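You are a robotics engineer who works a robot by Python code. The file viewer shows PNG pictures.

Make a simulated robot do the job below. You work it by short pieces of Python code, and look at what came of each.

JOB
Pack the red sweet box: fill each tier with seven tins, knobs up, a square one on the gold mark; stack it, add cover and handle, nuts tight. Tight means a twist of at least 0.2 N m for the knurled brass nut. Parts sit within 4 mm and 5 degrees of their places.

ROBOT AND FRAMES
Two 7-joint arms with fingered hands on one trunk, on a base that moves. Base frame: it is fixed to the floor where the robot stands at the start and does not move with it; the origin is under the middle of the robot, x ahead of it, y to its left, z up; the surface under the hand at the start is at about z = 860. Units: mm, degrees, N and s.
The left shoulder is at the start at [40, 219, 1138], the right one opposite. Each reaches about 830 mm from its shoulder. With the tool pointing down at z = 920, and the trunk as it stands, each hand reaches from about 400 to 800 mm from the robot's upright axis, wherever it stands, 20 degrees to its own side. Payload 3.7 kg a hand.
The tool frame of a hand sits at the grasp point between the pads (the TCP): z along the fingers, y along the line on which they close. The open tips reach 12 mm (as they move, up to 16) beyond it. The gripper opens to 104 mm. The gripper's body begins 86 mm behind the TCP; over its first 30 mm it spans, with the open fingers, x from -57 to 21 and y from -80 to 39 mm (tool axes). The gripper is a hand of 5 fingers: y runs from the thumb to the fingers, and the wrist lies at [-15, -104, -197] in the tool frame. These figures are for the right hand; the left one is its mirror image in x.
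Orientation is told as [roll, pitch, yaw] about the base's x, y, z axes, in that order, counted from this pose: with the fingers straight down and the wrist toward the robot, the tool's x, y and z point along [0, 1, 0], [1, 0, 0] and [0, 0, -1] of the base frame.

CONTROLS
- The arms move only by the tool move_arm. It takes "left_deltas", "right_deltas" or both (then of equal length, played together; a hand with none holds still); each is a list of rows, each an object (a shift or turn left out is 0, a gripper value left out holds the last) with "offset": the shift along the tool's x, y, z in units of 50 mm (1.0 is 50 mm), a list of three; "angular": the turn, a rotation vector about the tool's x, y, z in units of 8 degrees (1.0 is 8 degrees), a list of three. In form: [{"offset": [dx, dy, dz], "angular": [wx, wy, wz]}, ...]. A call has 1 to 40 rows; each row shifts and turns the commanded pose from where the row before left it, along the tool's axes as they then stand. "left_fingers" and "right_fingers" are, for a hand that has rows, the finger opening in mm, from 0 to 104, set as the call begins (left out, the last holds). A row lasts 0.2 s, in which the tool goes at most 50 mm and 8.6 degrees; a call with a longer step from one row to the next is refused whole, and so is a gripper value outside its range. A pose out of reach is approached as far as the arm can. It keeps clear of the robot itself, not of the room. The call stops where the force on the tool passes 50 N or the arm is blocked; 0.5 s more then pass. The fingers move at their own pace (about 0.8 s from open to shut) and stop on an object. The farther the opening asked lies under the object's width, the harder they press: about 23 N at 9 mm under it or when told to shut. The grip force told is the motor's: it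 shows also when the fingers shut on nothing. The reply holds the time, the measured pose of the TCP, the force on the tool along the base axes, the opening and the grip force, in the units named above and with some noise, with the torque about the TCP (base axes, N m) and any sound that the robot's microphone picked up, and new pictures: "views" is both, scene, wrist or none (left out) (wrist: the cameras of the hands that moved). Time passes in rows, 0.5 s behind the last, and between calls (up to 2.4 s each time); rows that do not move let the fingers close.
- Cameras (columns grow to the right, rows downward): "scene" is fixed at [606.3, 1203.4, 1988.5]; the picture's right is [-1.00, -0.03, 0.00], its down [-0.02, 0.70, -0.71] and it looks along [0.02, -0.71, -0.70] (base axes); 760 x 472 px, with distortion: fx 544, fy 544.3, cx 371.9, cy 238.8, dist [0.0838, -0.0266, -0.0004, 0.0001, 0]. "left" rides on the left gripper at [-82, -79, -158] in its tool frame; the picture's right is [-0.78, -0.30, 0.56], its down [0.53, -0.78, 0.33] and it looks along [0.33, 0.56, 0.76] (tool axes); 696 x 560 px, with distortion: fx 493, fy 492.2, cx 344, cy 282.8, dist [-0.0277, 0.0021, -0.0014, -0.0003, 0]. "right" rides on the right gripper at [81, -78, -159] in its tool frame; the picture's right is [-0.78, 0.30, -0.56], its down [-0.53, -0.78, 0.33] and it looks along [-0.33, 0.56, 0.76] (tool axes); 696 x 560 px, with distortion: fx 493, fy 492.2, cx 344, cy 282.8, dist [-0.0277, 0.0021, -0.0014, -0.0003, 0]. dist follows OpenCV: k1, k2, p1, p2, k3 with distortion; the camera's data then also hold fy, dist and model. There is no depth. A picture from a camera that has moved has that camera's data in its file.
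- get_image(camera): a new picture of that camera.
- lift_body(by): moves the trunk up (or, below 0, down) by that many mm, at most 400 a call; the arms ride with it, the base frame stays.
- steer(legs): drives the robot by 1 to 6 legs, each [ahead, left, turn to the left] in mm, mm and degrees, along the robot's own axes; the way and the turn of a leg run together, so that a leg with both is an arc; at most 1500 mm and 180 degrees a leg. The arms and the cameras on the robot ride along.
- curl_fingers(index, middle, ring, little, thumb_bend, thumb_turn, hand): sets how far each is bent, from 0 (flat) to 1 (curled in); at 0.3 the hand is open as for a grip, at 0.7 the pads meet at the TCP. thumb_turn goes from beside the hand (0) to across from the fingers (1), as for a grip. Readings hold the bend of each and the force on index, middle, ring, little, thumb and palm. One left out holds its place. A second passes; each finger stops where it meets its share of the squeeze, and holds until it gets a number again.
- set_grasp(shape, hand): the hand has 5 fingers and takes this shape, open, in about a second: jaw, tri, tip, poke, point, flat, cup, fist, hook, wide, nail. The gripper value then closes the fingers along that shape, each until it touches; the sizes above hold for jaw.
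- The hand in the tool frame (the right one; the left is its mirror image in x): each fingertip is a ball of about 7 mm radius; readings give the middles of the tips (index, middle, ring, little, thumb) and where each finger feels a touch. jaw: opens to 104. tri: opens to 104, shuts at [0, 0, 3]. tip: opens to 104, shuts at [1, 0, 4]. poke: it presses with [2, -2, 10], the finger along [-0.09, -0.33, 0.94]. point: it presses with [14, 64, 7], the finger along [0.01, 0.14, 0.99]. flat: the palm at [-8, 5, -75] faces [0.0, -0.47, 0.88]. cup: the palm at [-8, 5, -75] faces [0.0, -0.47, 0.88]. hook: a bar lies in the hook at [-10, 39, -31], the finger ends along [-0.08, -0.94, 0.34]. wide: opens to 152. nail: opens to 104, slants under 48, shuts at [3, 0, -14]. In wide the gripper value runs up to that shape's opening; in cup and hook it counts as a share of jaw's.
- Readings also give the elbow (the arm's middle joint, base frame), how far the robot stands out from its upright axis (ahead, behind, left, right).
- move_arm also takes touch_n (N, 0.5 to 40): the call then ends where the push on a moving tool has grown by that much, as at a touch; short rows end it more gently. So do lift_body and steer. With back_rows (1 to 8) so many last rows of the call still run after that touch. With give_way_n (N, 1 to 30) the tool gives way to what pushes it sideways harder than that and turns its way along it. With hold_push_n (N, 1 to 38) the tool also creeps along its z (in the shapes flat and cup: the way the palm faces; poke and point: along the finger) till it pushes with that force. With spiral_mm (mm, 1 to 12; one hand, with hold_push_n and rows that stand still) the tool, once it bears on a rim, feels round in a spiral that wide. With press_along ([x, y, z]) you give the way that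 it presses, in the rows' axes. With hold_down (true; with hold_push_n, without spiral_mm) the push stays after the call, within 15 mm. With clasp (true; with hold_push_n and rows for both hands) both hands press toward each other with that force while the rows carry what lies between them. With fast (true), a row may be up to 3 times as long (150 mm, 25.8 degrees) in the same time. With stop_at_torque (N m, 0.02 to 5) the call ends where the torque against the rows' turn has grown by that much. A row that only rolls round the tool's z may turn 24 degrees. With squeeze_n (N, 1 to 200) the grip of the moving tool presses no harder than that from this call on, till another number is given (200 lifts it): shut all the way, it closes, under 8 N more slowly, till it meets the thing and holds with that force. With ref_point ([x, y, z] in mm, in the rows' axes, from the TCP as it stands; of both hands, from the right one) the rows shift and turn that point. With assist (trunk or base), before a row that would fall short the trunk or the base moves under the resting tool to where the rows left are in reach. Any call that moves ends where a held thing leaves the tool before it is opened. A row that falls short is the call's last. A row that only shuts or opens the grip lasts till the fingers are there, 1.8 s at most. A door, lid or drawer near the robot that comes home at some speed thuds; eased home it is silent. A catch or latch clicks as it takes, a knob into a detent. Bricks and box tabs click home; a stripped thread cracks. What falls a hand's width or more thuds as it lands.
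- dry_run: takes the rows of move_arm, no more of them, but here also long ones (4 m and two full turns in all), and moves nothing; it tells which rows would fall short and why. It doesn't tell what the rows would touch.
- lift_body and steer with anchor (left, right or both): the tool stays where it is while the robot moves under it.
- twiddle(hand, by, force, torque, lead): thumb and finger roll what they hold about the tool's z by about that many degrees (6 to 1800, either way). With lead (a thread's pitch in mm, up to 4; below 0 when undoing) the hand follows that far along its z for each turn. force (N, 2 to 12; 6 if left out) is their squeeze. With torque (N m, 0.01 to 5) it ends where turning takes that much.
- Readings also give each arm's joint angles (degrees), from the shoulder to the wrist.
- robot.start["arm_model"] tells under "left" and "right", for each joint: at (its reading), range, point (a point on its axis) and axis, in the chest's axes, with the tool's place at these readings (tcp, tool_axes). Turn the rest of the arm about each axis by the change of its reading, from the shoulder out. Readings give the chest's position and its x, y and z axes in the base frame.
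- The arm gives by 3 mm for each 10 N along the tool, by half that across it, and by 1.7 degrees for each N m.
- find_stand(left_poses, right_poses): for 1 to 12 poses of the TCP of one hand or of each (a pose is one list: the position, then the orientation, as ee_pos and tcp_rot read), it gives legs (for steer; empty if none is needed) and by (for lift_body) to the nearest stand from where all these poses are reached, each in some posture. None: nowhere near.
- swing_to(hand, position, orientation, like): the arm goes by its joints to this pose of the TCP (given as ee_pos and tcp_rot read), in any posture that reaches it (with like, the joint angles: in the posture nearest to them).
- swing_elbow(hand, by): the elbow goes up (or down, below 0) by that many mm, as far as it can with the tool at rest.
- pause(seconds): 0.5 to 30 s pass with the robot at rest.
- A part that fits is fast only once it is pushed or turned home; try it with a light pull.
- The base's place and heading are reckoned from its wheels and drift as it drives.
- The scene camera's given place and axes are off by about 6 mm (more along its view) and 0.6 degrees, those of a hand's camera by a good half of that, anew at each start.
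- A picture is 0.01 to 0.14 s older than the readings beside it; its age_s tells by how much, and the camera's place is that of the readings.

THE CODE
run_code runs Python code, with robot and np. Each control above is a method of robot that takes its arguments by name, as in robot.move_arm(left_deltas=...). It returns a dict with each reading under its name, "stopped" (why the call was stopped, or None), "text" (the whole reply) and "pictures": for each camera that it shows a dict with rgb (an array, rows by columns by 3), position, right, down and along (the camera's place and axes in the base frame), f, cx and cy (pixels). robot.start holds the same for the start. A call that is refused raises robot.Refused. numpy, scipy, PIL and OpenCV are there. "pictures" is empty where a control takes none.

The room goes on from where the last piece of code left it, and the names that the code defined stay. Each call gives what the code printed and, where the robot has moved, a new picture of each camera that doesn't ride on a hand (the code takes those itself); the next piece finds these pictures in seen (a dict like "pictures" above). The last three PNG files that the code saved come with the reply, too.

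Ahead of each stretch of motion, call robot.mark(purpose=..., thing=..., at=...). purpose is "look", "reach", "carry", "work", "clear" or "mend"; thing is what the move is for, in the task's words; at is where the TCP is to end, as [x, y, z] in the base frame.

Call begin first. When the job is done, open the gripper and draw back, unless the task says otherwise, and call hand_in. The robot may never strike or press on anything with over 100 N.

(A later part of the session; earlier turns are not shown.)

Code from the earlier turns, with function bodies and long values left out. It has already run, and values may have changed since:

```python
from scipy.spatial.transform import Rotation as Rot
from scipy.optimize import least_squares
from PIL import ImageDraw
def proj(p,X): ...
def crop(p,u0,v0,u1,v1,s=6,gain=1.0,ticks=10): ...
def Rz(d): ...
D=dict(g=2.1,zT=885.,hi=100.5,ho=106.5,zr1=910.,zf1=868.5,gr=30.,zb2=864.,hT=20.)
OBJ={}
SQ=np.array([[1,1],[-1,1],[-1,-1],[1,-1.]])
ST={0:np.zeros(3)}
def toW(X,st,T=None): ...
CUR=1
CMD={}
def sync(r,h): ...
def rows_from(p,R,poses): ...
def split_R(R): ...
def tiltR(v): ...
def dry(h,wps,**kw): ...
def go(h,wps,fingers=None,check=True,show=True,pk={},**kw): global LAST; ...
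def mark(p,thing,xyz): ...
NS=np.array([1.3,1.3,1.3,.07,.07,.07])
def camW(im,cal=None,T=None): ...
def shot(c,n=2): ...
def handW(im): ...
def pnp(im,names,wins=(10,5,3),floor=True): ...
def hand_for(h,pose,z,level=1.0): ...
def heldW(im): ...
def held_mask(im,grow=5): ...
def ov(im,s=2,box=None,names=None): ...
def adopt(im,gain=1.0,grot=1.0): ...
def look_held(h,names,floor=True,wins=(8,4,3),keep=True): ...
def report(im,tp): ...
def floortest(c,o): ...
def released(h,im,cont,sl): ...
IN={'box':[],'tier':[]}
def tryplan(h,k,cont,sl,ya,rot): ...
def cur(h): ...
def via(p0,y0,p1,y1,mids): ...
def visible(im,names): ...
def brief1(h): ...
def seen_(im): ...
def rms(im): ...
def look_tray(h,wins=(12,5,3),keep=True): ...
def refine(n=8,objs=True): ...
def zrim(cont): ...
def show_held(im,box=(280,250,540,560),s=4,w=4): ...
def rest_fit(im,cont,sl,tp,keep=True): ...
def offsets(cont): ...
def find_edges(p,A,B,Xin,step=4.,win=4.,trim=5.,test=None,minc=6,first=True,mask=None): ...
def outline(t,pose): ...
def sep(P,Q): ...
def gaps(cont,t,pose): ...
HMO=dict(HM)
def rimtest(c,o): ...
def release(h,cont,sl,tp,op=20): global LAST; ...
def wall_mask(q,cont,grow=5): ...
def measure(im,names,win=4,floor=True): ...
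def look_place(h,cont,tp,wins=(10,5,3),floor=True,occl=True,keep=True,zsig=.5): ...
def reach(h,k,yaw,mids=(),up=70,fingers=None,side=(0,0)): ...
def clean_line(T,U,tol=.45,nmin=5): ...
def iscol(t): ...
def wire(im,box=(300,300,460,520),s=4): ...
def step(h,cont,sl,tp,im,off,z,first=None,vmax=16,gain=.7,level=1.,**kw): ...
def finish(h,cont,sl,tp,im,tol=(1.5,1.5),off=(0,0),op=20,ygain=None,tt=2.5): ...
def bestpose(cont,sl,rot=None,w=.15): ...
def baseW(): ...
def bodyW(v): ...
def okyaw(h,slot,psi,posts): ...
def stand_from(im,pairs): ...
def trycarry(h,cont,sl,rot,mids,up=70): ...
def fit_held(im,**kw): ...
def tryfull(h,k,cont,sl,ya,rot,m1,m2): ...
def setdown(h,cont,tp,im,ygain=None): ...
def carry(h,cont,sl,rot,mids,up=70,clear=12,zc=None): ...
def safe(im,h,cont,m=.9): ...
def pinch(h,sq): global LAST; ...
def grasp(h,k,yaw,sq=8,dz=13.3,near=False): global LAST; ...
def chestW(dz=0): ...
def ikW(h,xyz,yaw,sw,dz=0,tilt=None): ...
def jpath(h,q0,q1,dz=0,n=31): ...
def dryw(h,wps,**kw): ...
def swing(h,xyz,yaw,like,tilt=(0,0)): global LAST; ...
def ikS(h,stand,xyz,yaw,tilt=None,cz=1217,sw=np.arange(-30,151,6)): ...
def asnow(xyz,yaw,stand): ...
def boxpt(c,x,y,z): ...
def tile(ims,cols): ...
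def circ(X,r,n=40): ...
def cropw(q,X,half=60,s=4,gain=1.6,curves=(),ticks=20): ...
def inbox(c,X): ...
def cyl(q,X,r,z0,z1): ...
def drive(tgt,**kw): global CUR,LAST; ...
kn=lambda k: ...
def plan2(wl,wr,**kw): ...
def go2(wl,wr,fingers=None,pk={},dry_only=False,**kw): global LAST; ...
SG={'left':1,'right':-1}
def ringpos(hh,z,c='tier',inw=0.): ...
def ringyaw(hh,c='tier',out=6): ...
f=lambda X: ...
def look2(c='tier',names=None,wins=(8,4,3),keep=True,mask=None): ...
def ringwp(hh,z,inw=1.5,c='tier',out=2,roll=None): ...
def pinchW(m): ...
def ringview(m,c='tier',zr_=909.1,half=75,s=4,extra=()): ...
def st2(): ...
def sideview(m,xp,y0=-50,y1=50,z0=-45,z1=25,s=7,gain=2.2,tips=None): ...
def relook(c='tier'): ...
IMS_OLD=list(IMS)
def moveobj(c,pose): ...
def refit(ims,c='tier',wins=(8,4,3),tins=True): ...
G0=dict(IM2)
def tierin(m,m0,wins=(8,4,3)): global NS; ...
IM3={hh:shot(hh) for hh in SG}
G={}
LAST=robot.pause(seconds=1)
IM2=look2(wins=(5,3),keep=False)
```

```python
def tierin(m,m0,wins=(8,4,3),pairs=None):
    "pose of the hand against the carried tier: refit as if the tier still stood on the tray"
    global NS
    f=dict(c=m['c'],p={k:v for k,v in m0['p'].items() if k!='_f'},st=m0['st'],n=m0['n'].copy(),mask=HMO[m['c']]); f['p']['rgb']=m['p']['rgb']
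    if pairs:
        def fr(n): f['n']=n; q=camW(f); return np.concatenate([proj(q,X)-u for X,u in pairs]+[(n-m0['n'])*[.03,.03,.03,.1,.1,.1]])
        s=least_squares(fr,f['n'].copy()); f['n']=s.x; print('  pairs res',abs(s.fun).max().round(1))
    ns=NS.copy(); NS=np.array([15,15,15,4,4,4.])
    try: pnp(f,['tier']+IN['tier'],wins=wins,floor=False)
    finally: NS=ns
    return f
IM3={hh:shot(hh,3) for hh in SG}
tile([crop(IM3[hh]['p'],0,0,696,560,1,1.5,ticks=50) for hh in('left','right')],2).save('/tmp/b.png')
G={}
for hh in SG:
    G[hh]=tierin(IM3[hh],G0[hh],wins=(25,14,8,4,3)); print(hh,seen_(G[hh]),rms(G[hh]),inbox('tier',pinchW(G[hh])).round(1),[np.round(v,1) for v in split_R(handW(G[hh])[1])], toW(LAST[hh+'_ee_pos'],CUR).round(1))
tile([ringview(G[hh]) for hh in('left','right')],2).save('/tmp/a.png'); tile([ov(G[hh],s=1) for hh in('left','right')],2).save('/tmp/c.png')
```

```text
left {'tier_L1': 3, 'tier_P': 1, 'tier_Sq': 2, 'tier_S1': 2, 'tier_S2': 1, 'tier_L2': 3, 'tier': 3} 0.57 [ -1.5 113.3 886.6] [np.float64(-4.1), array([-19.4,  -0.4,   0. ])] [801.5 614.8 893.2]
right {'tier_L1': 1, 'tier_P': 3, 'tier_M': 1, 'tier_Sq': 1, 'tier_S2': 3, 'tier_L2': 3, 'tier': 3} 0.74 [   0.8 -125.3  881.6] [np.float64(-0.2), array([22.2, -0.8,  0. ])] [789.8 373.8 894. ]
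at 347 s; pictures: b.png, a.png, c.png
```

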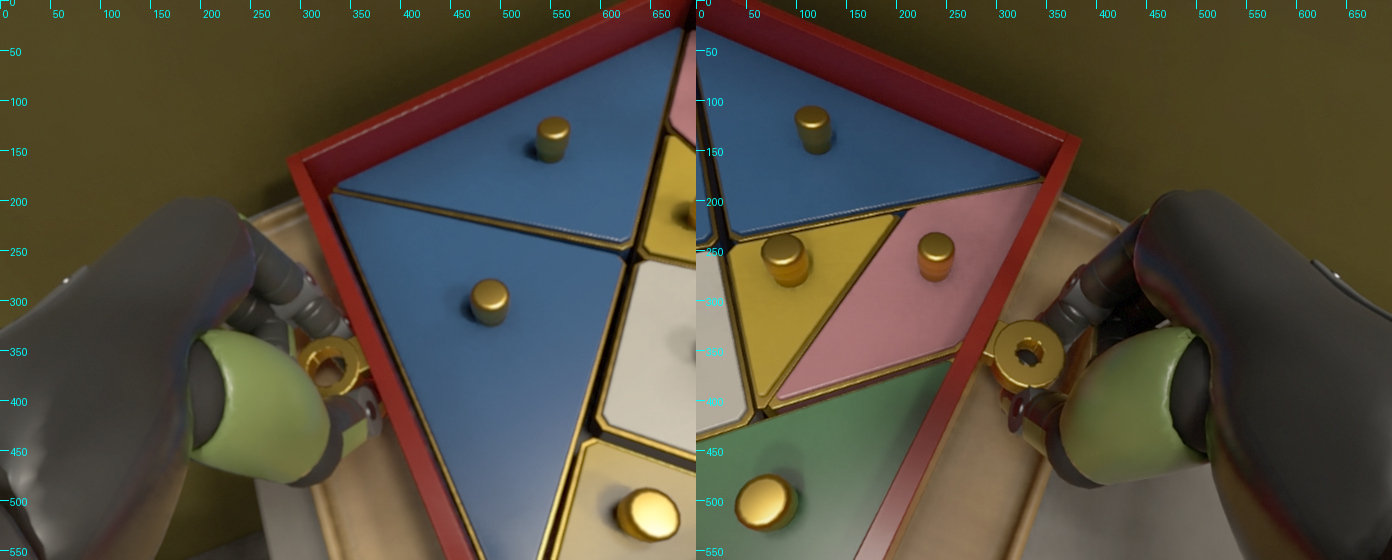

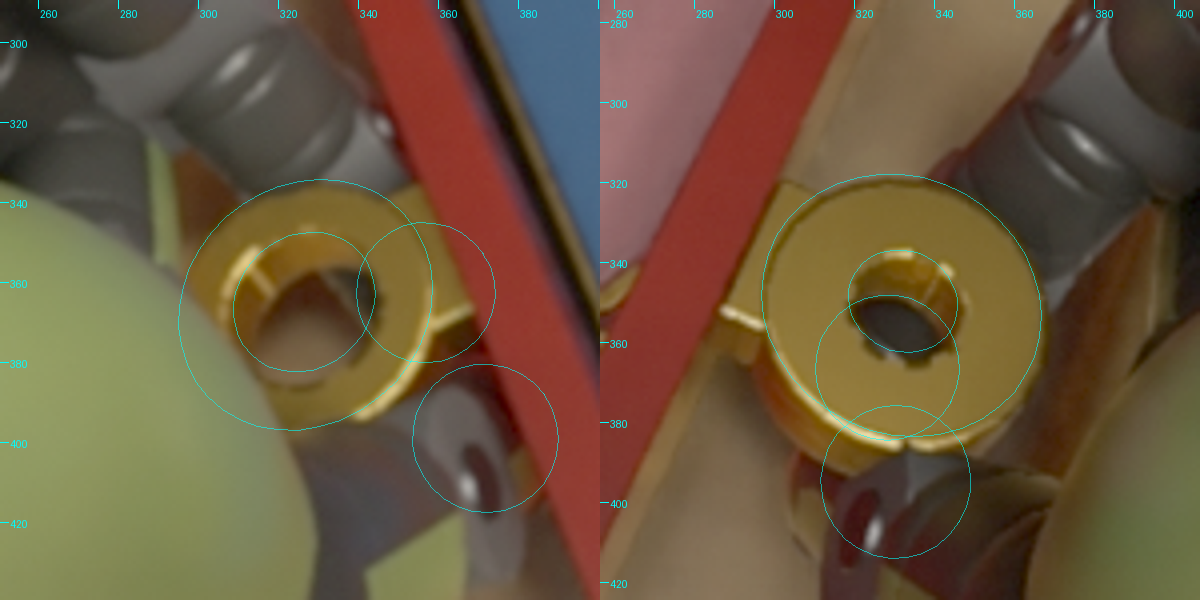

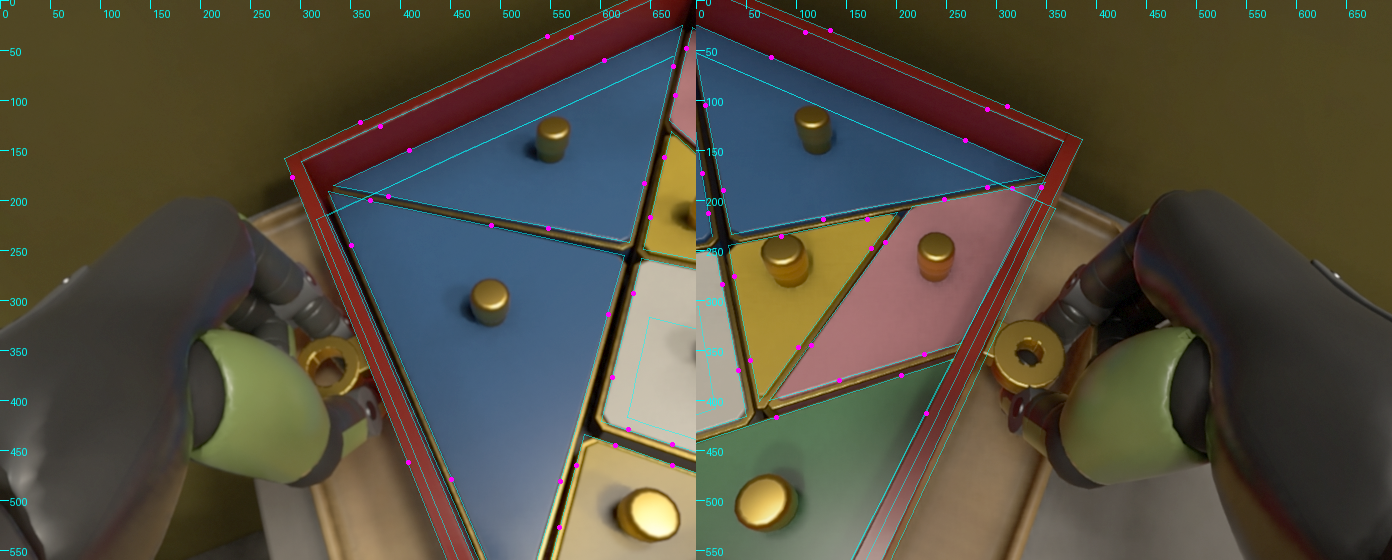

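```python
h='right'; Rt=Rz(OBJ['tier']['pose'][2])
mark('mend','upper tier',toW(CMD[h][0],CUR)+Rt@[0,10.5,-2])
p0,y0,t0=cur(h); go(h,[(p0+[0,0,-9],y0,t0)],pk=dict(vmax=3.5,ease=False),show=False); st2()
if LAST['right_force'][2]>-2.5:
    p0,y0,t0=cur(h); go(h,[(p0+[0,0,1],y0,t0),(p0+Rt@[-.5,2,7],y0,t0),(p0+Rt@[-.8,10.3,7],y0,t0)],pk=dict(vmax=3.5,rad=2),fingers=17,show=False); st2()
IM3={hh:shot(hh,3) for hh in SG}
for hh in SG:
    G[hh]=tierin(IM3[hh],G[hh],wins=(25,14,8,4,3)); print(hh,seen_(G[hh]),rms(G[hh]),inbox('tier',pinchW(G[hh])).round(1),[np.round(v,1) for v in split_R(handW(G[hh])[1])], toW(LAST[hh+'_ee_pos'],CUR).round(1))
tile([ringview(G[hh]) for hh in('left','right')],2).save('/tmp/a.png')
```

```text
t 348.5 stopped None []
  left F [0.6, 1.9, -5.7] M [0.15, -0.04, 0.12] op 11.0 grip 16.1 ff [22.4, 0.0, 0.1, 0.0, 17.2, 0.1] tips [-1.4, 8.1, 1.9] [-1.2, -9.1, 2.5] touch [[-2.7, 10.1, 0.2], None, None, None, [-1.5, -10.5, -7.5]]
  right F [-1.3, -2.1, -3.5] M [0.03, -0.02, -0.01] op 5.7 grip 6.8 ff [2.7, 0.0, 0.0, 0.1, 4.2, 0.1] tips [1.0, 5.4, 2.6] [0.8, -7.5, 0.6] touch [[4.6, 11.0, -15.3], None, None, None, [2.2, -10.7, -13.8]]
left {'tier_L1': 3, 'tier_P': 1, 'tier_Sq': 3, 'tier_S1': 2, 'tier_S2': 1, 'tier_L2': 3, 'tier': 3} 0.59 [ -1.7 113.4 886.9] [np.float64(-4.1), array([-21.2,   0.2,   0. ])] [801.5 615.1 893. ]
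right {'tier_L1': 1, 'tier_P': 3, 'tier_M': 1, 'tier_Sq': 1, 'tier_S2': 3, 'tier_L2': 3, 'tier': 3} 0.75 [   1.1 -125.6  882. ] [np.float64(-0.3), array([20.4, -0.2,  0. ])] [790.5 374.  885.3]
at 348 s; pictures: scene, a.png
```

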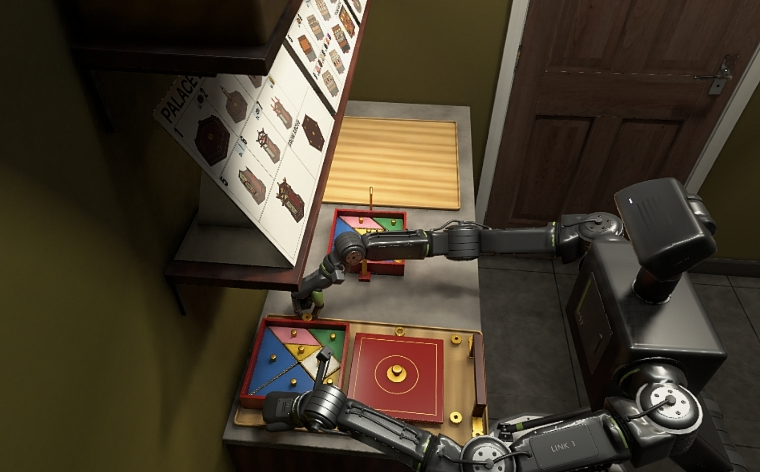

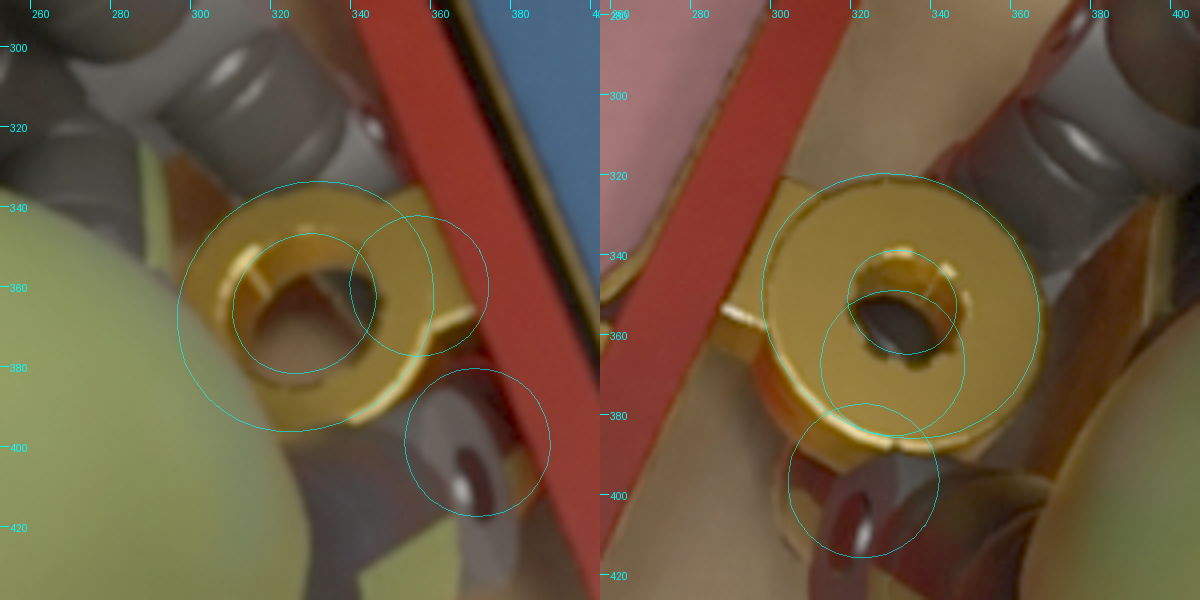

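```python
p0,y0,t0=cur(h); go(h,[(p0+[0,0,-.5],y0,t0),(p0+Rt@[-.5,2,6.5],y0,t0),(p0+Rt@[-1.2,10.6,6.5],y0,t0)],pk=dict(vmax=3,rad=2),fingers=17,show=False); st2()
IM3={hh:shot(hh,3) for hh in SG}
for hh in SG:
    G[hh]=tierin(IM3[hh],G[hh],wins=(25,14,8,4,3)); print(hh,seen_(G[hh]),rms(G[hh]),inbox('tier',pinchW(G[hh])).round(1),[np.round(v,1) for v in split_R(handW(G[hh])[1])], toW(LAST[hh+'_ee_pos'],CUR).round(1))
tile([ringview(G[hh]) for hh in('left','right')],2).save('/tmp/a.png')
```

```text
t 351.4 stopped None []
  left F [0.1, 2.3, -4.5] M [0.15, -0.02, 0.08] op 11.0 grip 16.4 ff [21.4, 0.1, 0.0, 0.1, 17.5, 0.1] tips [-0.5, 7.1, 1.9] [-1.2, -9.1, 2.5] touch [[-3.1, 10.0, -0.4], None, None, None, [-0.7, -10.6, -8.3]]
  right F [0.1, -2.4, -0.4] M [-0.02, 0.01, -0.03] op 19.2 grip 2.9 ff [1.3, 0.0, 0.1, 0.0, 0.1, 0.0] tips [-0.8, 16.5, 3.9] [-0.2, -16.2, 1.9] touch [[6.4, 15.8, 6.5], None, None, None, None]
left {'tier_L1': 3, 'tier_P': 2, 'tier_Sq': 3, 'tier_S1': 2, 'tier_S2': 2, 'tier_L2': 3, 'tier': 3} 0.55 [ -1.6 113.5 886.9] [np.float64(-4.2), array([-21.3,   0.2,   0. ])] [801.2 614.6 893.3]
right {'tier_P': 3, 'tier_M': 1, 'tier_S2': 3, 'tier_L2': 3, 'tier_L1': 1, 'tier_Sq': 2, 'tier': 3} 0.6 [  -1.7 -115.   889.2] [np.float64(-0.5), array([20. , -0.2, -0. ])] [789.5 384.6 893. ]
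at 351 s; pictures: scene, a.png
```

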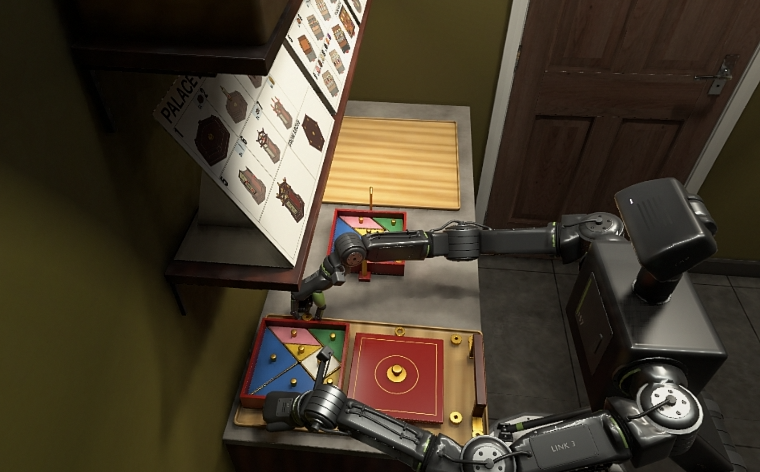

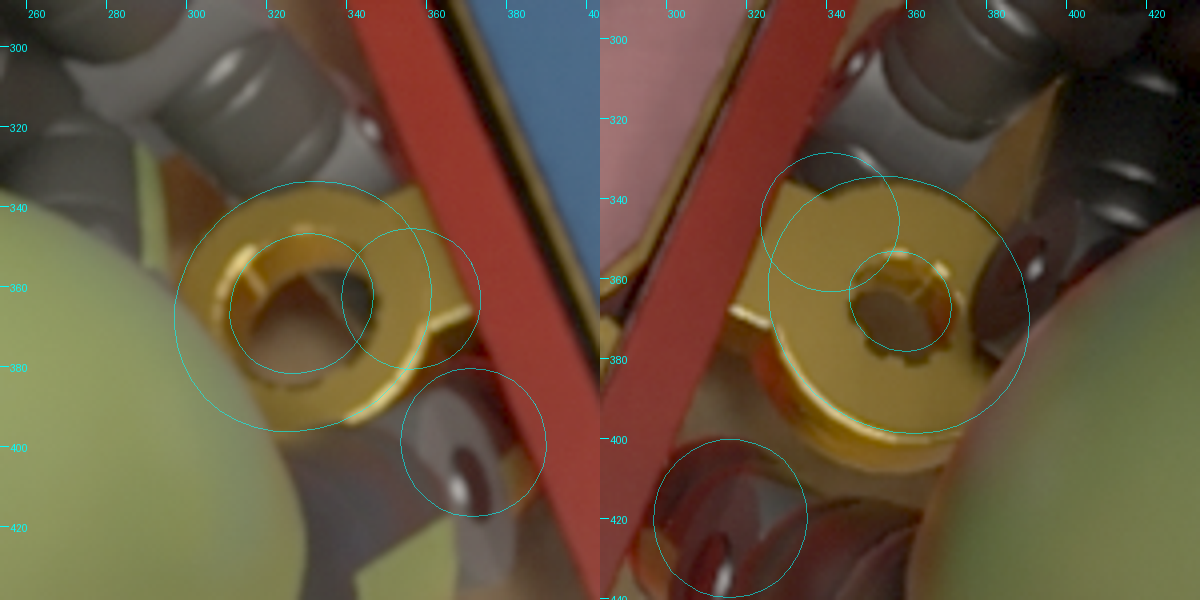

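```python
LAST=robot.move_arm(right_deltas=[{}]*7,right_fingers=3,squeeze_n=16); st2()
def held2(wins=(12,6,3),show=True):
    global IM3
    IM3={hh:shot(hh,3) for hh in SG}
    for hh in SG:
        G[hh]=tierin(IM3[hh],G[hh],wins=wins); y,t=split_R(handW(G[hh])[1]); print(hh,sum(seen_(G[hh]).values()),rms(G[hh]),'in tier',inbox('tier',pinchW(G[hh])).round(1),round(y-OBJ['tier']['pose'][2],1),t.round(1),'TCP',toW(LAST[hh+'_ee_pos'],CUR).round(1))
    if show: tile([ringview(G[hh]) for hh in('left','right')],2).save('/tmp/a.png')
held2()
```

```text
t 352.9 stopped None []
  left F [0.33, 2.26, -4.93] M [0.15, -0.03, 0.09] op 11.0 grip 15.7 ff [22.9, 0.0, 0.0, 0.1, 17.2, 0.1] tips [-0.6, 7.1, 1.7] [-0.6, -8.3, 1.3] touch [[-3.2, 9.8, -0.8], None, None, None, [-1.4, -10.4, -9.1]]
  right F [-0.13, -2.13, -0.11] M [-0.05, -0.03, -0.03] op 12.8 grip 16.0 ff [17.5, 0.1, 0.0, 0.0, 14.6, 0.0] tips [1.1, 7.0, 2.3] [0.3, -9.6, 1.6] touch [[2.9, 11.2, -2.8], None, None, None, [1.1, -10.2, -9.4]]
left 17 0.57 in tier [ -1.7 113.4 886.7] -1.5 [-21.3   0.1  -0. ] TCP [801.4 614.9 893.4]
right 16 0.59 in tier [  -2.1 -114.9  887.5] 2.1 [19.9 -0.2  0. ] TCP [789.4 386.3 890.4]
at 353 s; pictures: scene, a.png
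```

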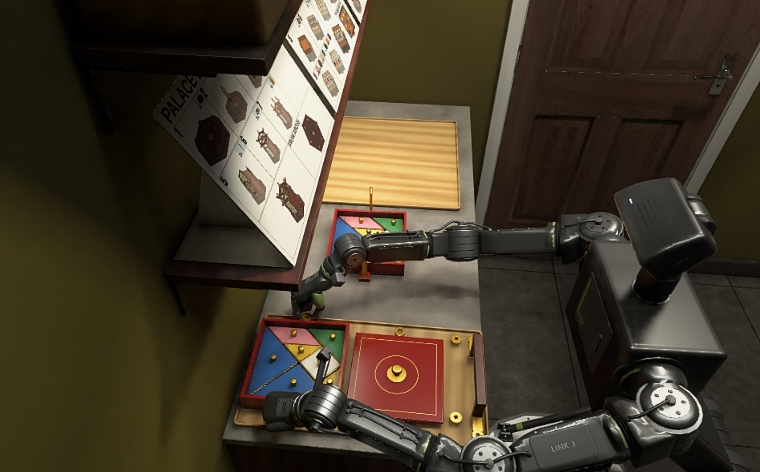

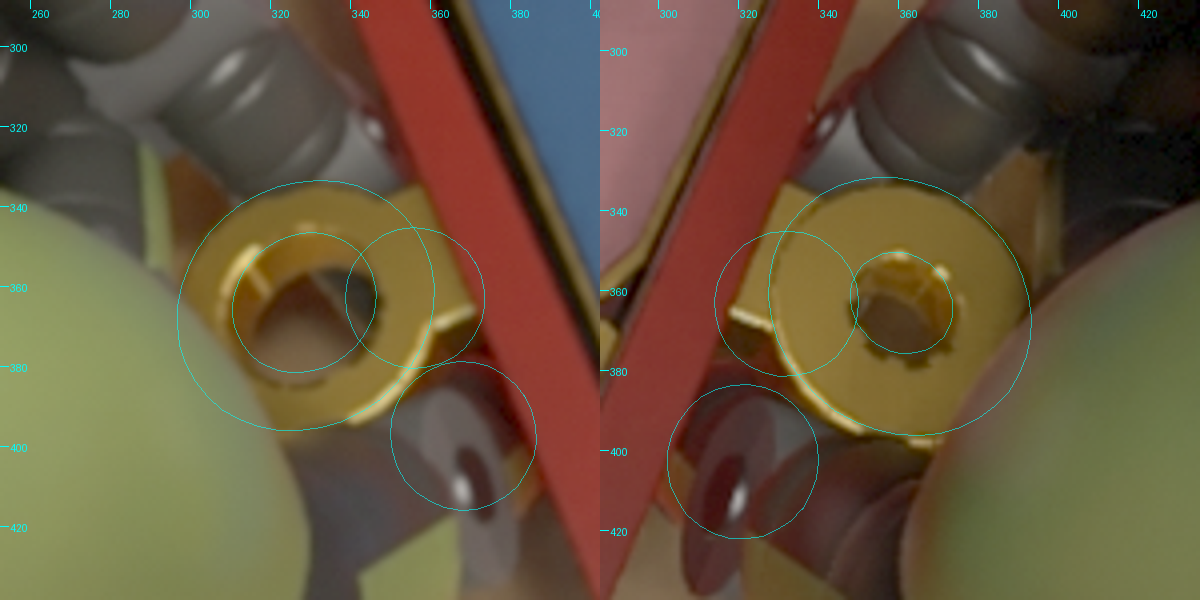

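```python
mark('carry','upper tier onto the lower tier',boxpt('box',0,-121.5,940))
LAST=robot.lift_body(by=14); st2(); held2(show=False)
LAST=robot.pause(seconds=2); st2(); held2(); print(LAST['trunk travel left (down, up)'])
```

```text
t 353.9 stopped None []
  left F [0.1, 1.8, -5.2] M [0.18, 0.03, 0.1] op 11.3 grip 16.1 ff [25.3, 0.0, 0.0, 0.1, 17.1, 0.0] tips [-0.6, 7.1, 1.7] [-0.6, -8.3, 1.3] touch [[-3.9, 9.8, -0.5], None, None, None, [-1.2, -9.7, -9.6]]
  right F [0.1, -2.2, -4.9] M [-0.07, 0.04, -0.05] op 12.8 grip 15.5 ff [19.7, 0.0, 0.1, 0.0, 14.6, 0.1] tips [1.8, 6.7, 1.9] [1.0, -6.9, 1.6] touch [[3.6, 10.1, -3.3], None, None, None, [1.0, -9.0, -8.7]]
left 17 0.57 in tier [ -1.6 113.4 886.5] -1.9 [-21.4  -1.1   0. ] TCP [800.6 615.7 908.5]
right 16 0.62 in tier [  -1.9 -114.8  887.2] 2.2 [19.8 -1.4  0. ] TCP [790.  384.5 904.8]
t 355.9 stopped None []
  left F [0.23, 1.23, -4.77] M [0.14, -0.01, 0.09] op 11.3 grip 16.6 ff [24.3, 0.0, 0.0, 0.0, 17.0, 0.0] tips [-0.6, 7.1, 1.7] [-0.6, -8.3, 1.3] touch [[-3.7, 9.9, -1.5], None, None, None, [-0.3, -10.2, -9.7]]
  right F [-0.33, -0.8, -4.45] M [-0.1, 0.02, -0.05] op 12.8 grip 16.6 ff [19.5, 0.0, 0.0, 0.1, 14.7, 0.0] tips [1.8, 6.7, 1.9] [1.0, -6.9, 1.6] touch [[2.8, 10.9, -3.9], None, None, None, [1.1, -9.8, -8.5]]
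left 17 0.55 in tier [ -1.6 113.4 886.5] -1.8 [-21.2  -1.1  -0. ] TCP [800.4 615.8 908.8]
right 16 0.62 in tier [  -1.9 -114.8  887.1] 2.3 [19.9 -1.4 -0. ] TCP [790.  384.4 906.7]
[-356.0, 115.0]
at 356 s; pictures: scene, a.png
```

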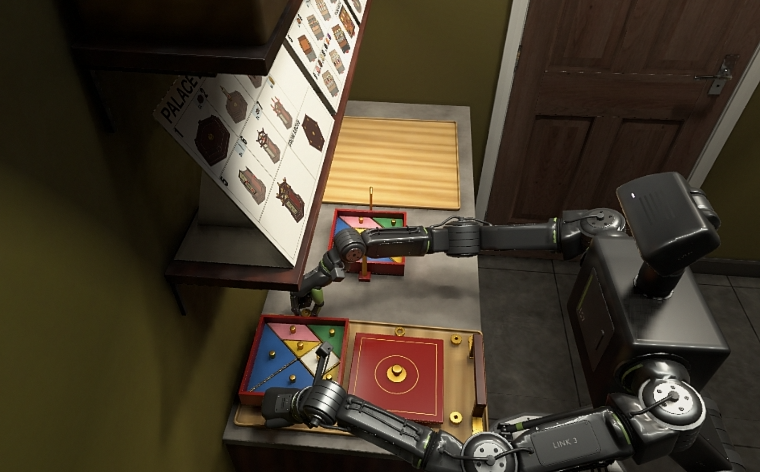

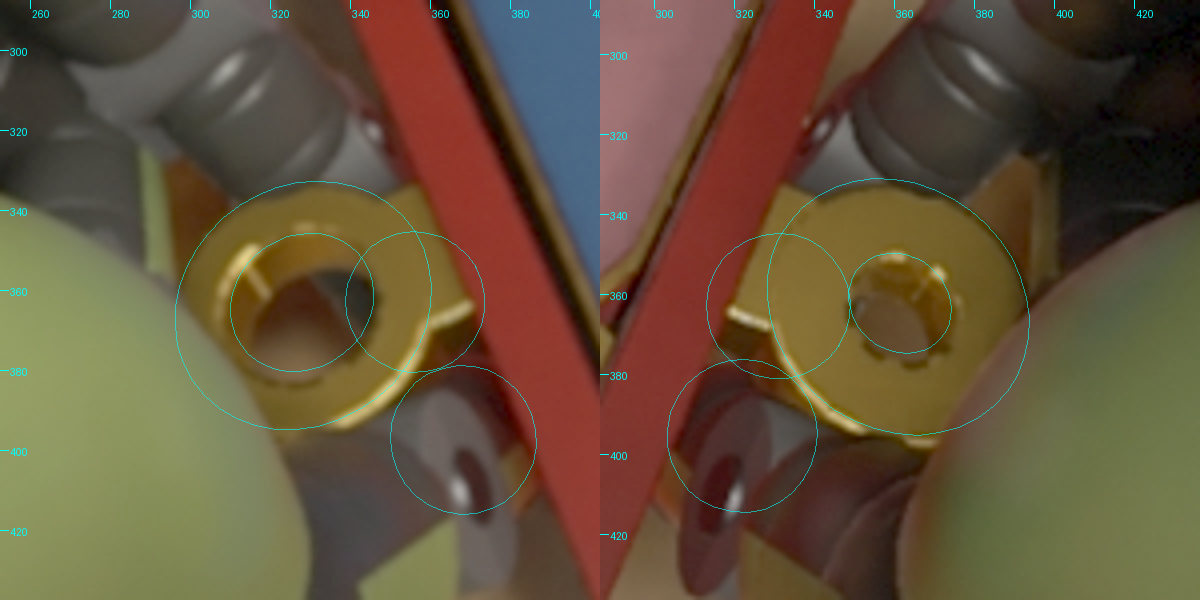

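```python
def move2(dl,dr=None,rot=(0,0,0),vmax=10,ease=True,**kw):
    "shift both hands (world axes), and turn them about their common middle by rot (world rotvec, deg)"
    global LAST
    dl=np.array(dl,float); dr=dl if dr is None else np.array(dr,float); Rw=Rz(-ST[CUR][2]); c=(CMD['left'][0]+CMD['right'][0])/2; rv=Rw@np.array(rot,float)
    T=max(np.linalg.norm(dl),np.linalg.norm(dr),np.linalg.norm(rv)*2.2)/vmax
    if ease: N=int(np.ceil(T+1.1)); w=np.ones(N); w[0]=.5; w[-1]=.4
    else: N=max(1,int(np.ceil(T))); w=np.ones(N)
    ts=np.cumsum(w)/w.sum(); a={}; P={}
    for hh,d in(('left',dl),('right',dr)):
        p,R=CMD[hh]; P[hh]=[(c+tiltR(rv*t)@(p-c)+Rw@d*t,tiltR(rv*t)@R) for t in ts]; a[hh+'_deltas']=rows_from(p,R,P[hh])
    t=robot.dry_run(**a)['text'].split('\n')[0]
    if 'every row' not in t: raise RuntimeError(t)
    LAST=robot.move_arm(**a,**kw)
    for hh in P:
        if LAST['stopped']: sync(LAST,hh)
        else: CMD[hh]=P[hh][-1]
LAST=robot.lift_body(by=108); st2(); held2(show=False)
for hh in SG: sync(LAST,hh)
assert LAST['left_force'][2]<-3 and LAST['right_force'][2]<-3
move2((-45,2,28),rot=(0,-1,0),vmax=10); st2(); held2(); print(LAST['chest position'],LAST['left_joint angles'],LAST['right_joint angles'])
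```

```text
t 357.9 stopped None []
  left F [0.2, 1.5, -5.3] M [0.2, -0.04, 0.13] op 11.2 grip 15.8 ff [28.1, 0.1, 0.0, 0.1, 16.8, 0.0] tips [-0.6, 7.1, 1.7] [-0.6, -8.3, 1.3] touch [[-2.9, 10.1, 1.0], None, None, None, [0.3, -9.4, -10.1]]
  right F [0.1, -1.7, -3.2] M [-0.12, 0.02, -0.11] op 12.7 grip 15.6 ff [22.4, 0.0, 0.0, 0.0, 15.2, 0.0] tips [0.6, 8.1, 2.1] [1.0, -6.9, 1.6] touch [[3.0, 11.3, -2.1], None, None, None, [1.5, -9.1, -9.8]]
left 17 0.59 in tier [ -1.6 113.4 886.5] -2.0 [-21.5  -1.3   0. ] TCP [ 800.3  615.8 1016.1]
right 17 0.76 in tier [  -2.  -114.5  886.5] 2.8 [20.1 -1.8 -0. ] TCP [ 788.4  385.  1012.7]
t 360.1 stopped None []
  left F [0.0, -0.8, -5.6] M [0.18, -0.03, 0.11] op 11.2 grip 15.8 ff [25.2, 0.0, 0.0, 0.0, 17.1, 0.0] tips [-0.6, 7.1, 1.7] [-0.6, -8.3, 1.3] touch [[-2.4, 9.9, 0.3], None, None, None, [-0.7, -10.4, -9.8]]
  right F [0.9, 1.5, -4.9] M [-0.06, -0.01, -0.08] op 12.7 grip 16.0 ff [20.0, 0.0, 0.0, 0.0, 15.1, 0.0] tips [0.6, 8.1, 2.1] [1.0, -6.9, 1.6] touch [[2.5, 11.6, -3.8], None, None, None, [-0.5, -8.5, -9.7]]
left 18 0.57 in tier [ -1.6 113.5 886.4] -2.2 [-21.7  -1.3   0. ] TCP [ 755.2  616.2 1045.2]
right 16 0.55 in tier [  -2.2 -114.8  887.3] 2.5 [20.  -1.5  0. ] TCP [ 743.6  387.5 1041.8]
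[98.1, 497.6, 1226.6] [80.4, 30.8, -71.5, 66.3, 72.1, -56.2, 38.1] [67.2, 20.5, -45.6, 68.5, 49.9, -69.3, 37.7]
at 360 s; pictures: scene, a.png
```

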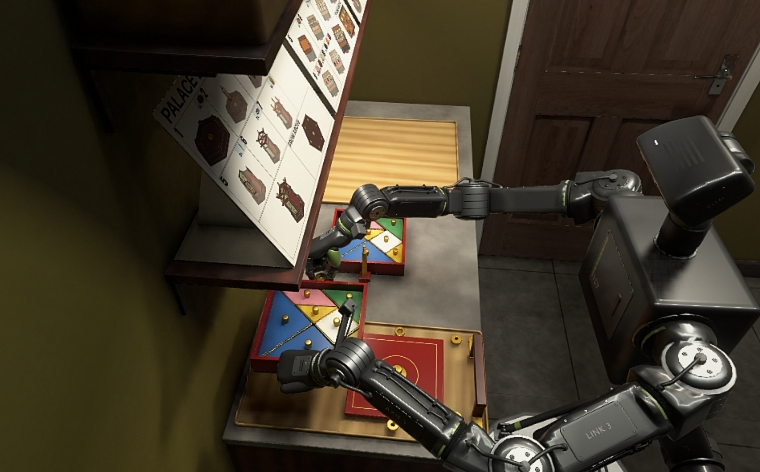

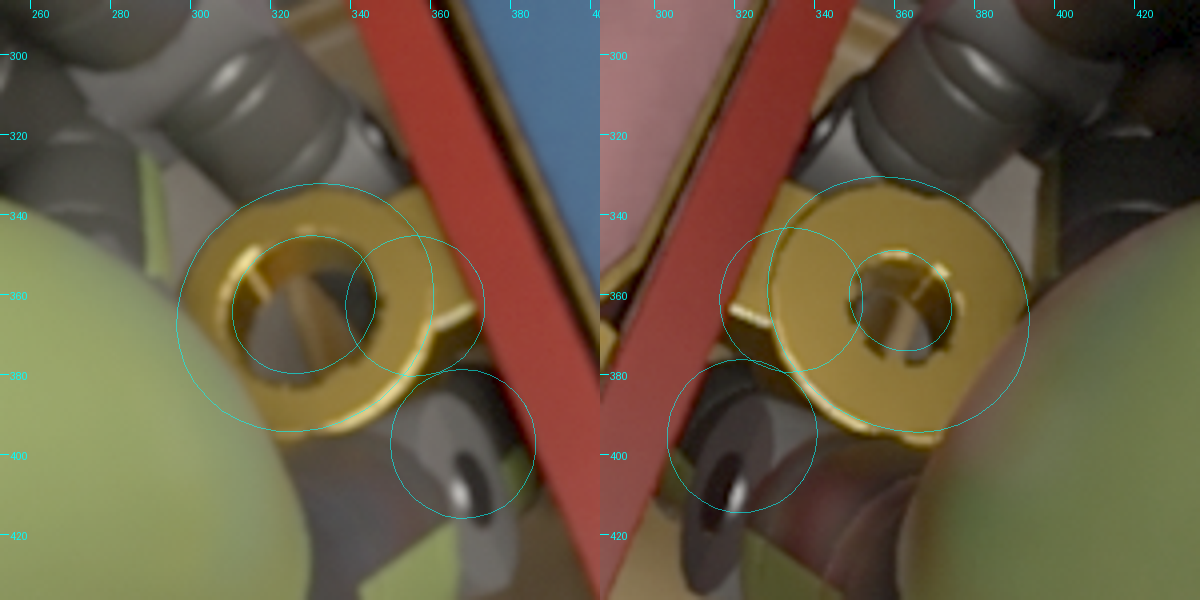

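```python
def tierW():
    "world pose of the carried tier from both hands' readings and the in-hand fits: centre of its bottom, rotation"
    b=OBJ['tier']['pose']; c0=np.r_[b[:2],D['zb2']]; R0=Rz(b[2]); rings={}; Rs=[]
    for hh in SG:
        pv,Rv=handW(G[hh]); pw,Rw=handW(dict(IM3[hh],n=np.zeros(6))); M=Rw@Rv.T
        rings[hh]=pw+M@(ringpos(hh,901.1)-pv); Rs.append(M@R0)
    ey=rings['left']-rings['right']; L=np.linalg.norm(ey); ey/=L; ex=(Rs[0][:,0]+Rs[1][:,0])/2; ex-=ey*(ex@ey); ex/=np.linalg.norm(ex); R=np.c_[ex,ey,np.cross(ex,ey)]
    c=(rings['left']+rings['right'])/2-R[:,2]*(901.1-D['zb2']); return c,R,rings,L
def showtier():
    c,R,rings,L=tierW(); e=Rot.from_matrix(R).as_euler('xyz',degrees=True); print('tier',c.round(1),'rpy',e.round(2),'span',L.round(1),{hh:inbox('box',v).round(1).tolist() for hh,v in rings.items()}); return c,e
c,e=showtier(); b=baseW(); bb=OBJ['box']['pose']; hd=b[2]+bb[2]-e[2]; rel=Rz(-b[2])[:2,:2]@(c[:2]-b[:2]); tgt=np.r_[bb[:2]-Rz(hd)[:2,:2]@rel,hd]; print(tgt)
drive(tgt); st2(); held2(); showtier()
```

```text
tier [ 750.5  503.4 1016.5] rpy [ 1.06  0.31 -2.68] span 242.8 {'left': [84.6, 543.2, 1056.3], 'right': [83.4, 300.4, 1051.8]}
[-31.90575775  81.51064879  -1.29194697]
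leg [ -91. -424.    0.] stopped None base [-33.   82.9  -1.4] chest z 1225.4
t 363.0 stopped None []
  left F [0.7, 0.4, -4.8] M [0.15, 0.04, 0.13] op 11.4 grip 16.1 ff [24.5, 0.0, 0.0, 0.0, 15.6, 0.1] tips [-0.9, 7.4, 2.2] [-0.6, -8.3, 1.3] touch [[-2.9, 10.2, -0.4], None, None, None, [-0.4, -9.9, -10.6]]
  right F [0.4, 0.5, -4.9] M [-0.1, -0.01, -0.08] op 12.7 grip 16.1 ff [20.4, 0.0, 0.0, 0.0, 15.4, 0.0] tips [0.6, 8.1, 2.1] [1.0, -6.9, 1.6] touch [[3.5, 10.6, -2.1], None, None, None, [-0.4, -9.3, -10.2]]
left 17 0.56 in tier [ -1.3 113.4 886.5] -2.0 [-21.7  -0.8   0. ] TCP [ 653.4  202.6 1044.2]
right 17 0.9 in tier [  -2.1 -114.7  886.6] 2.4 [20.3 -1.3  0. ] TCP [ 642.8  -29.2 1041.9]
tier [ 650.5   88.6 1016.7] rpy [ 0.57  0.04 -2.47] span 241.8 {'left': [1.5, 124.4, 1055.4], 'right': [1.3, -117.4, 1053.0]}
at 363 s; pictures: scene, a.png
```

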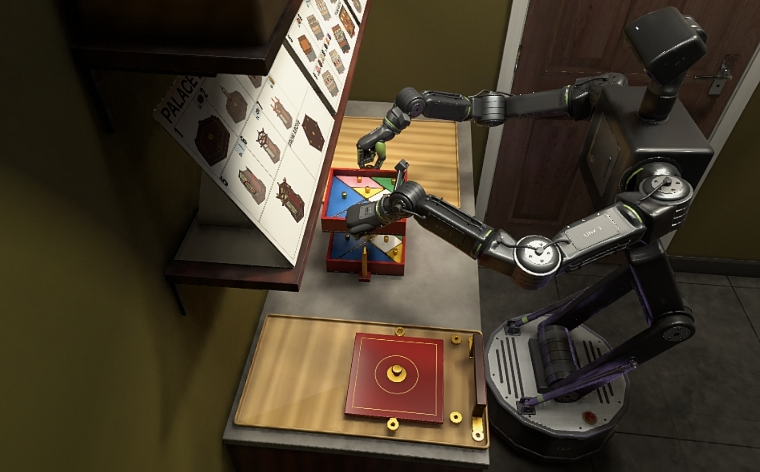

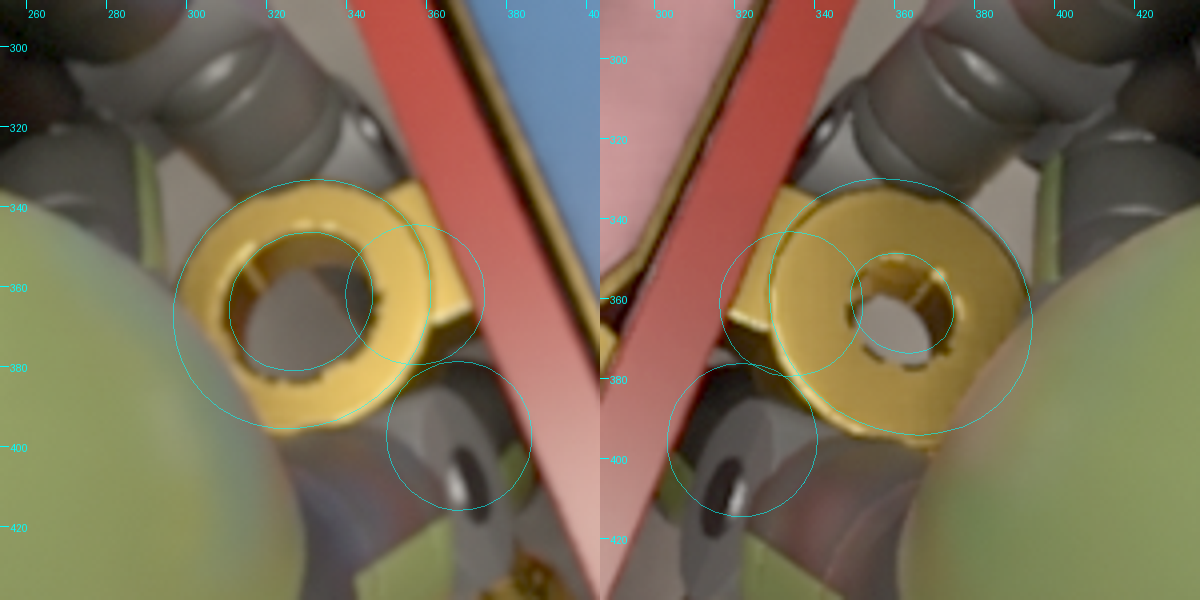

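```python
def postcurves(q,sg): X=boxpt('box',0,sg*121.5,0); return cyl(q,X,3.8,965,986.5)+cyl(q,X,3.5 if sg<0 else 6,878,965)
def drawc(q,box,s,curves,gain=1.7,ticks=20,col=(0,255,255,150)):
    I=crop(q,*box,s,gain,ticks=ticks); d=ImageDraw.Draw(I,'RGBA')
    for V in curves:
        u=proj(q,V)
        if u.min()>-5000: d.line([tuple((x-box[:2]+.5)*s) for x in u],fill=col)
    return I
T=[]
for hh,bx in(('left',(290,330,490,560)),('right',(200,330,400,560))):
    q=camW(dict(IM3[hh],n=np.zeros(6))); T.append(drawc(q,bx,3,postcurves(q,SG[hh])))
tile(T,2).save('/tmp/a.png')
sc_im=shot('scene',6); q=camW(sc_im); c,R,rings,L=tierW()
def tiercurves(c,R):
    out=[]
    for hw,z in((D['ho'],0),(D['ho'],48.65),(D['hi'],48.65)):
        V=np.c_[SQ*hw,np.full(4,z)]@R.T+c; out+=[np.linspace(V[i],V[(i+1)%4],6) for i in range(4)]
    return out
b=OBJ['box']['pose']
drawc(q,(300,150,430,290),8,tiercurves(c,R)+tiercurves(np.r_[b[:2],D['z0']],Rz(b[2]))+postcurves(q,1),ticks=10,gain=1.4).save('/tmp/b.png')
```

```text
at 363 s; pictures: a.png, b.png
```

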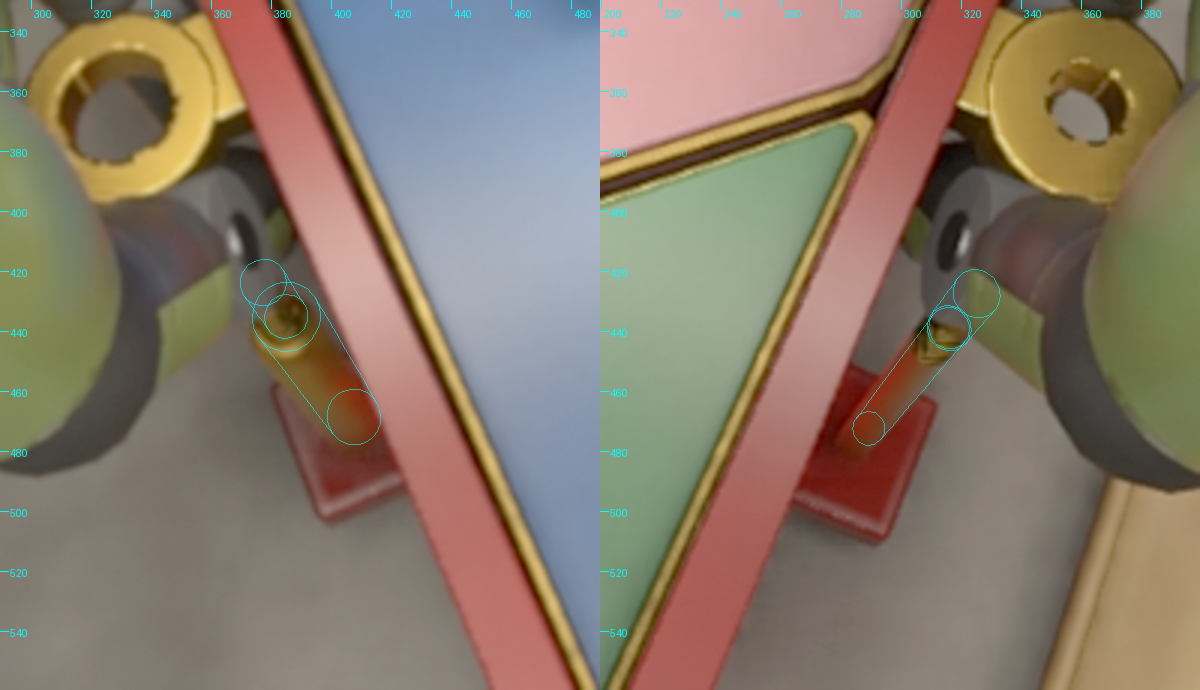

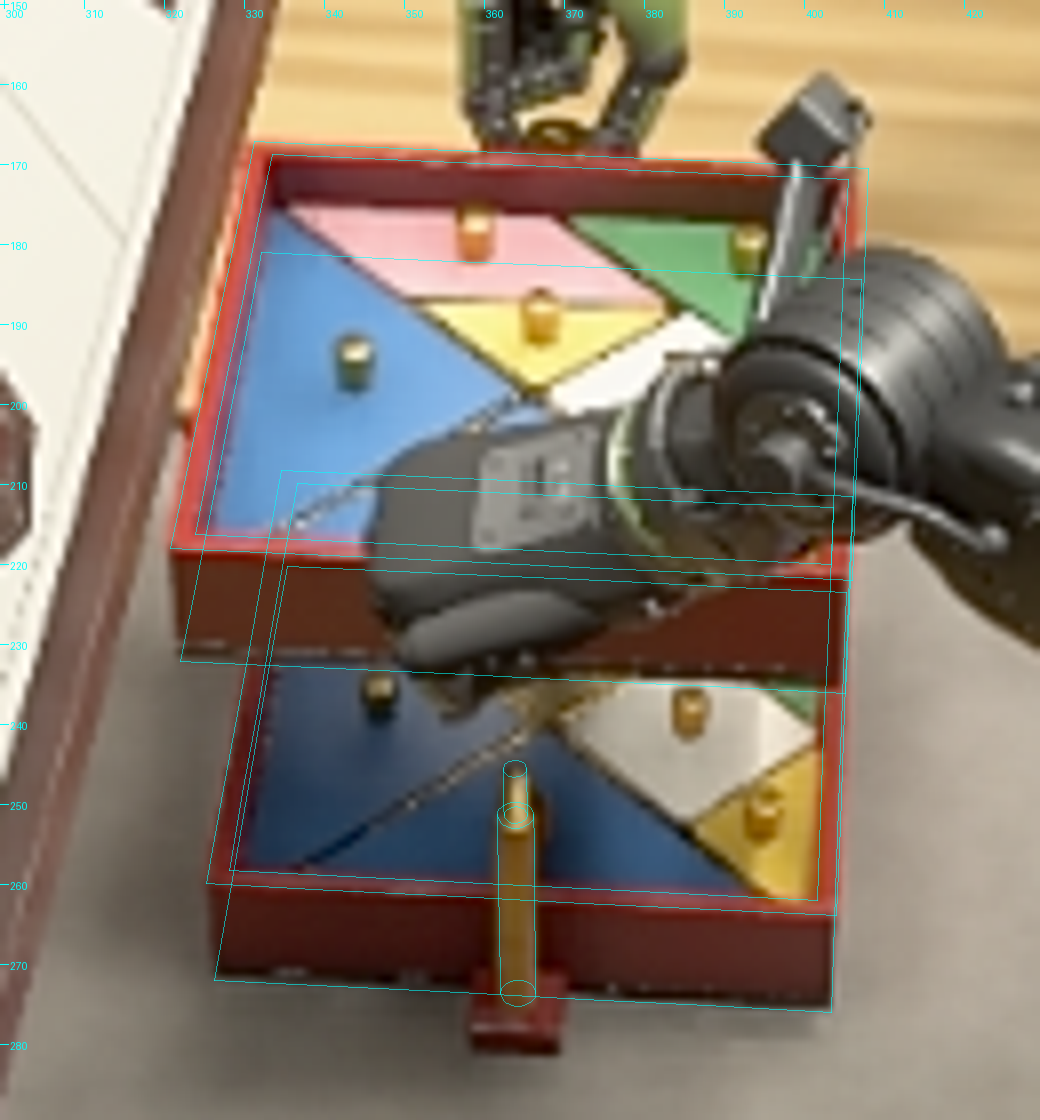

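```python
IM3={hh:shot(hh,8) for hh in SG}
T=[]
for hh,bx in(('left',(360,410,440,510)),('right',(250,420,330,520))):
    q=camW(dict(IM3[hh],n=np.zeros(6))); T.append(drawc(q,bx,8,[],ticks=10))
tile(T,2).save('/tmp/a.png')
def block(sg,hx=15,y0=107.3,y1=136,z0=860.5,z1=876):
    out=[]
    for z in(z0,z1):
        V=[boxpt('box',x,sg*y,z) for x,y in((-hx,y0),(-hx,y1),(hx,y1),(hx,y0))]; out+=[np.linspace(V[i],V[i+1],4) for i in range(3)]
    return out
T=[]
for sg,i in[(-1,37),(-1,1),(-1,6),(1,45),(1,46),(1,64)]:
    q=camW(IMS_OLD[i]); X=boxpt('box',0,sg*121.5,872); T.append(cropw(q,X,50,4,curves=block(sg)+postcurves(q,sg)))
tile(T,3).save('/tmp/b.png')
```

```text
at 363 s; pictures: a.png, b.png
```

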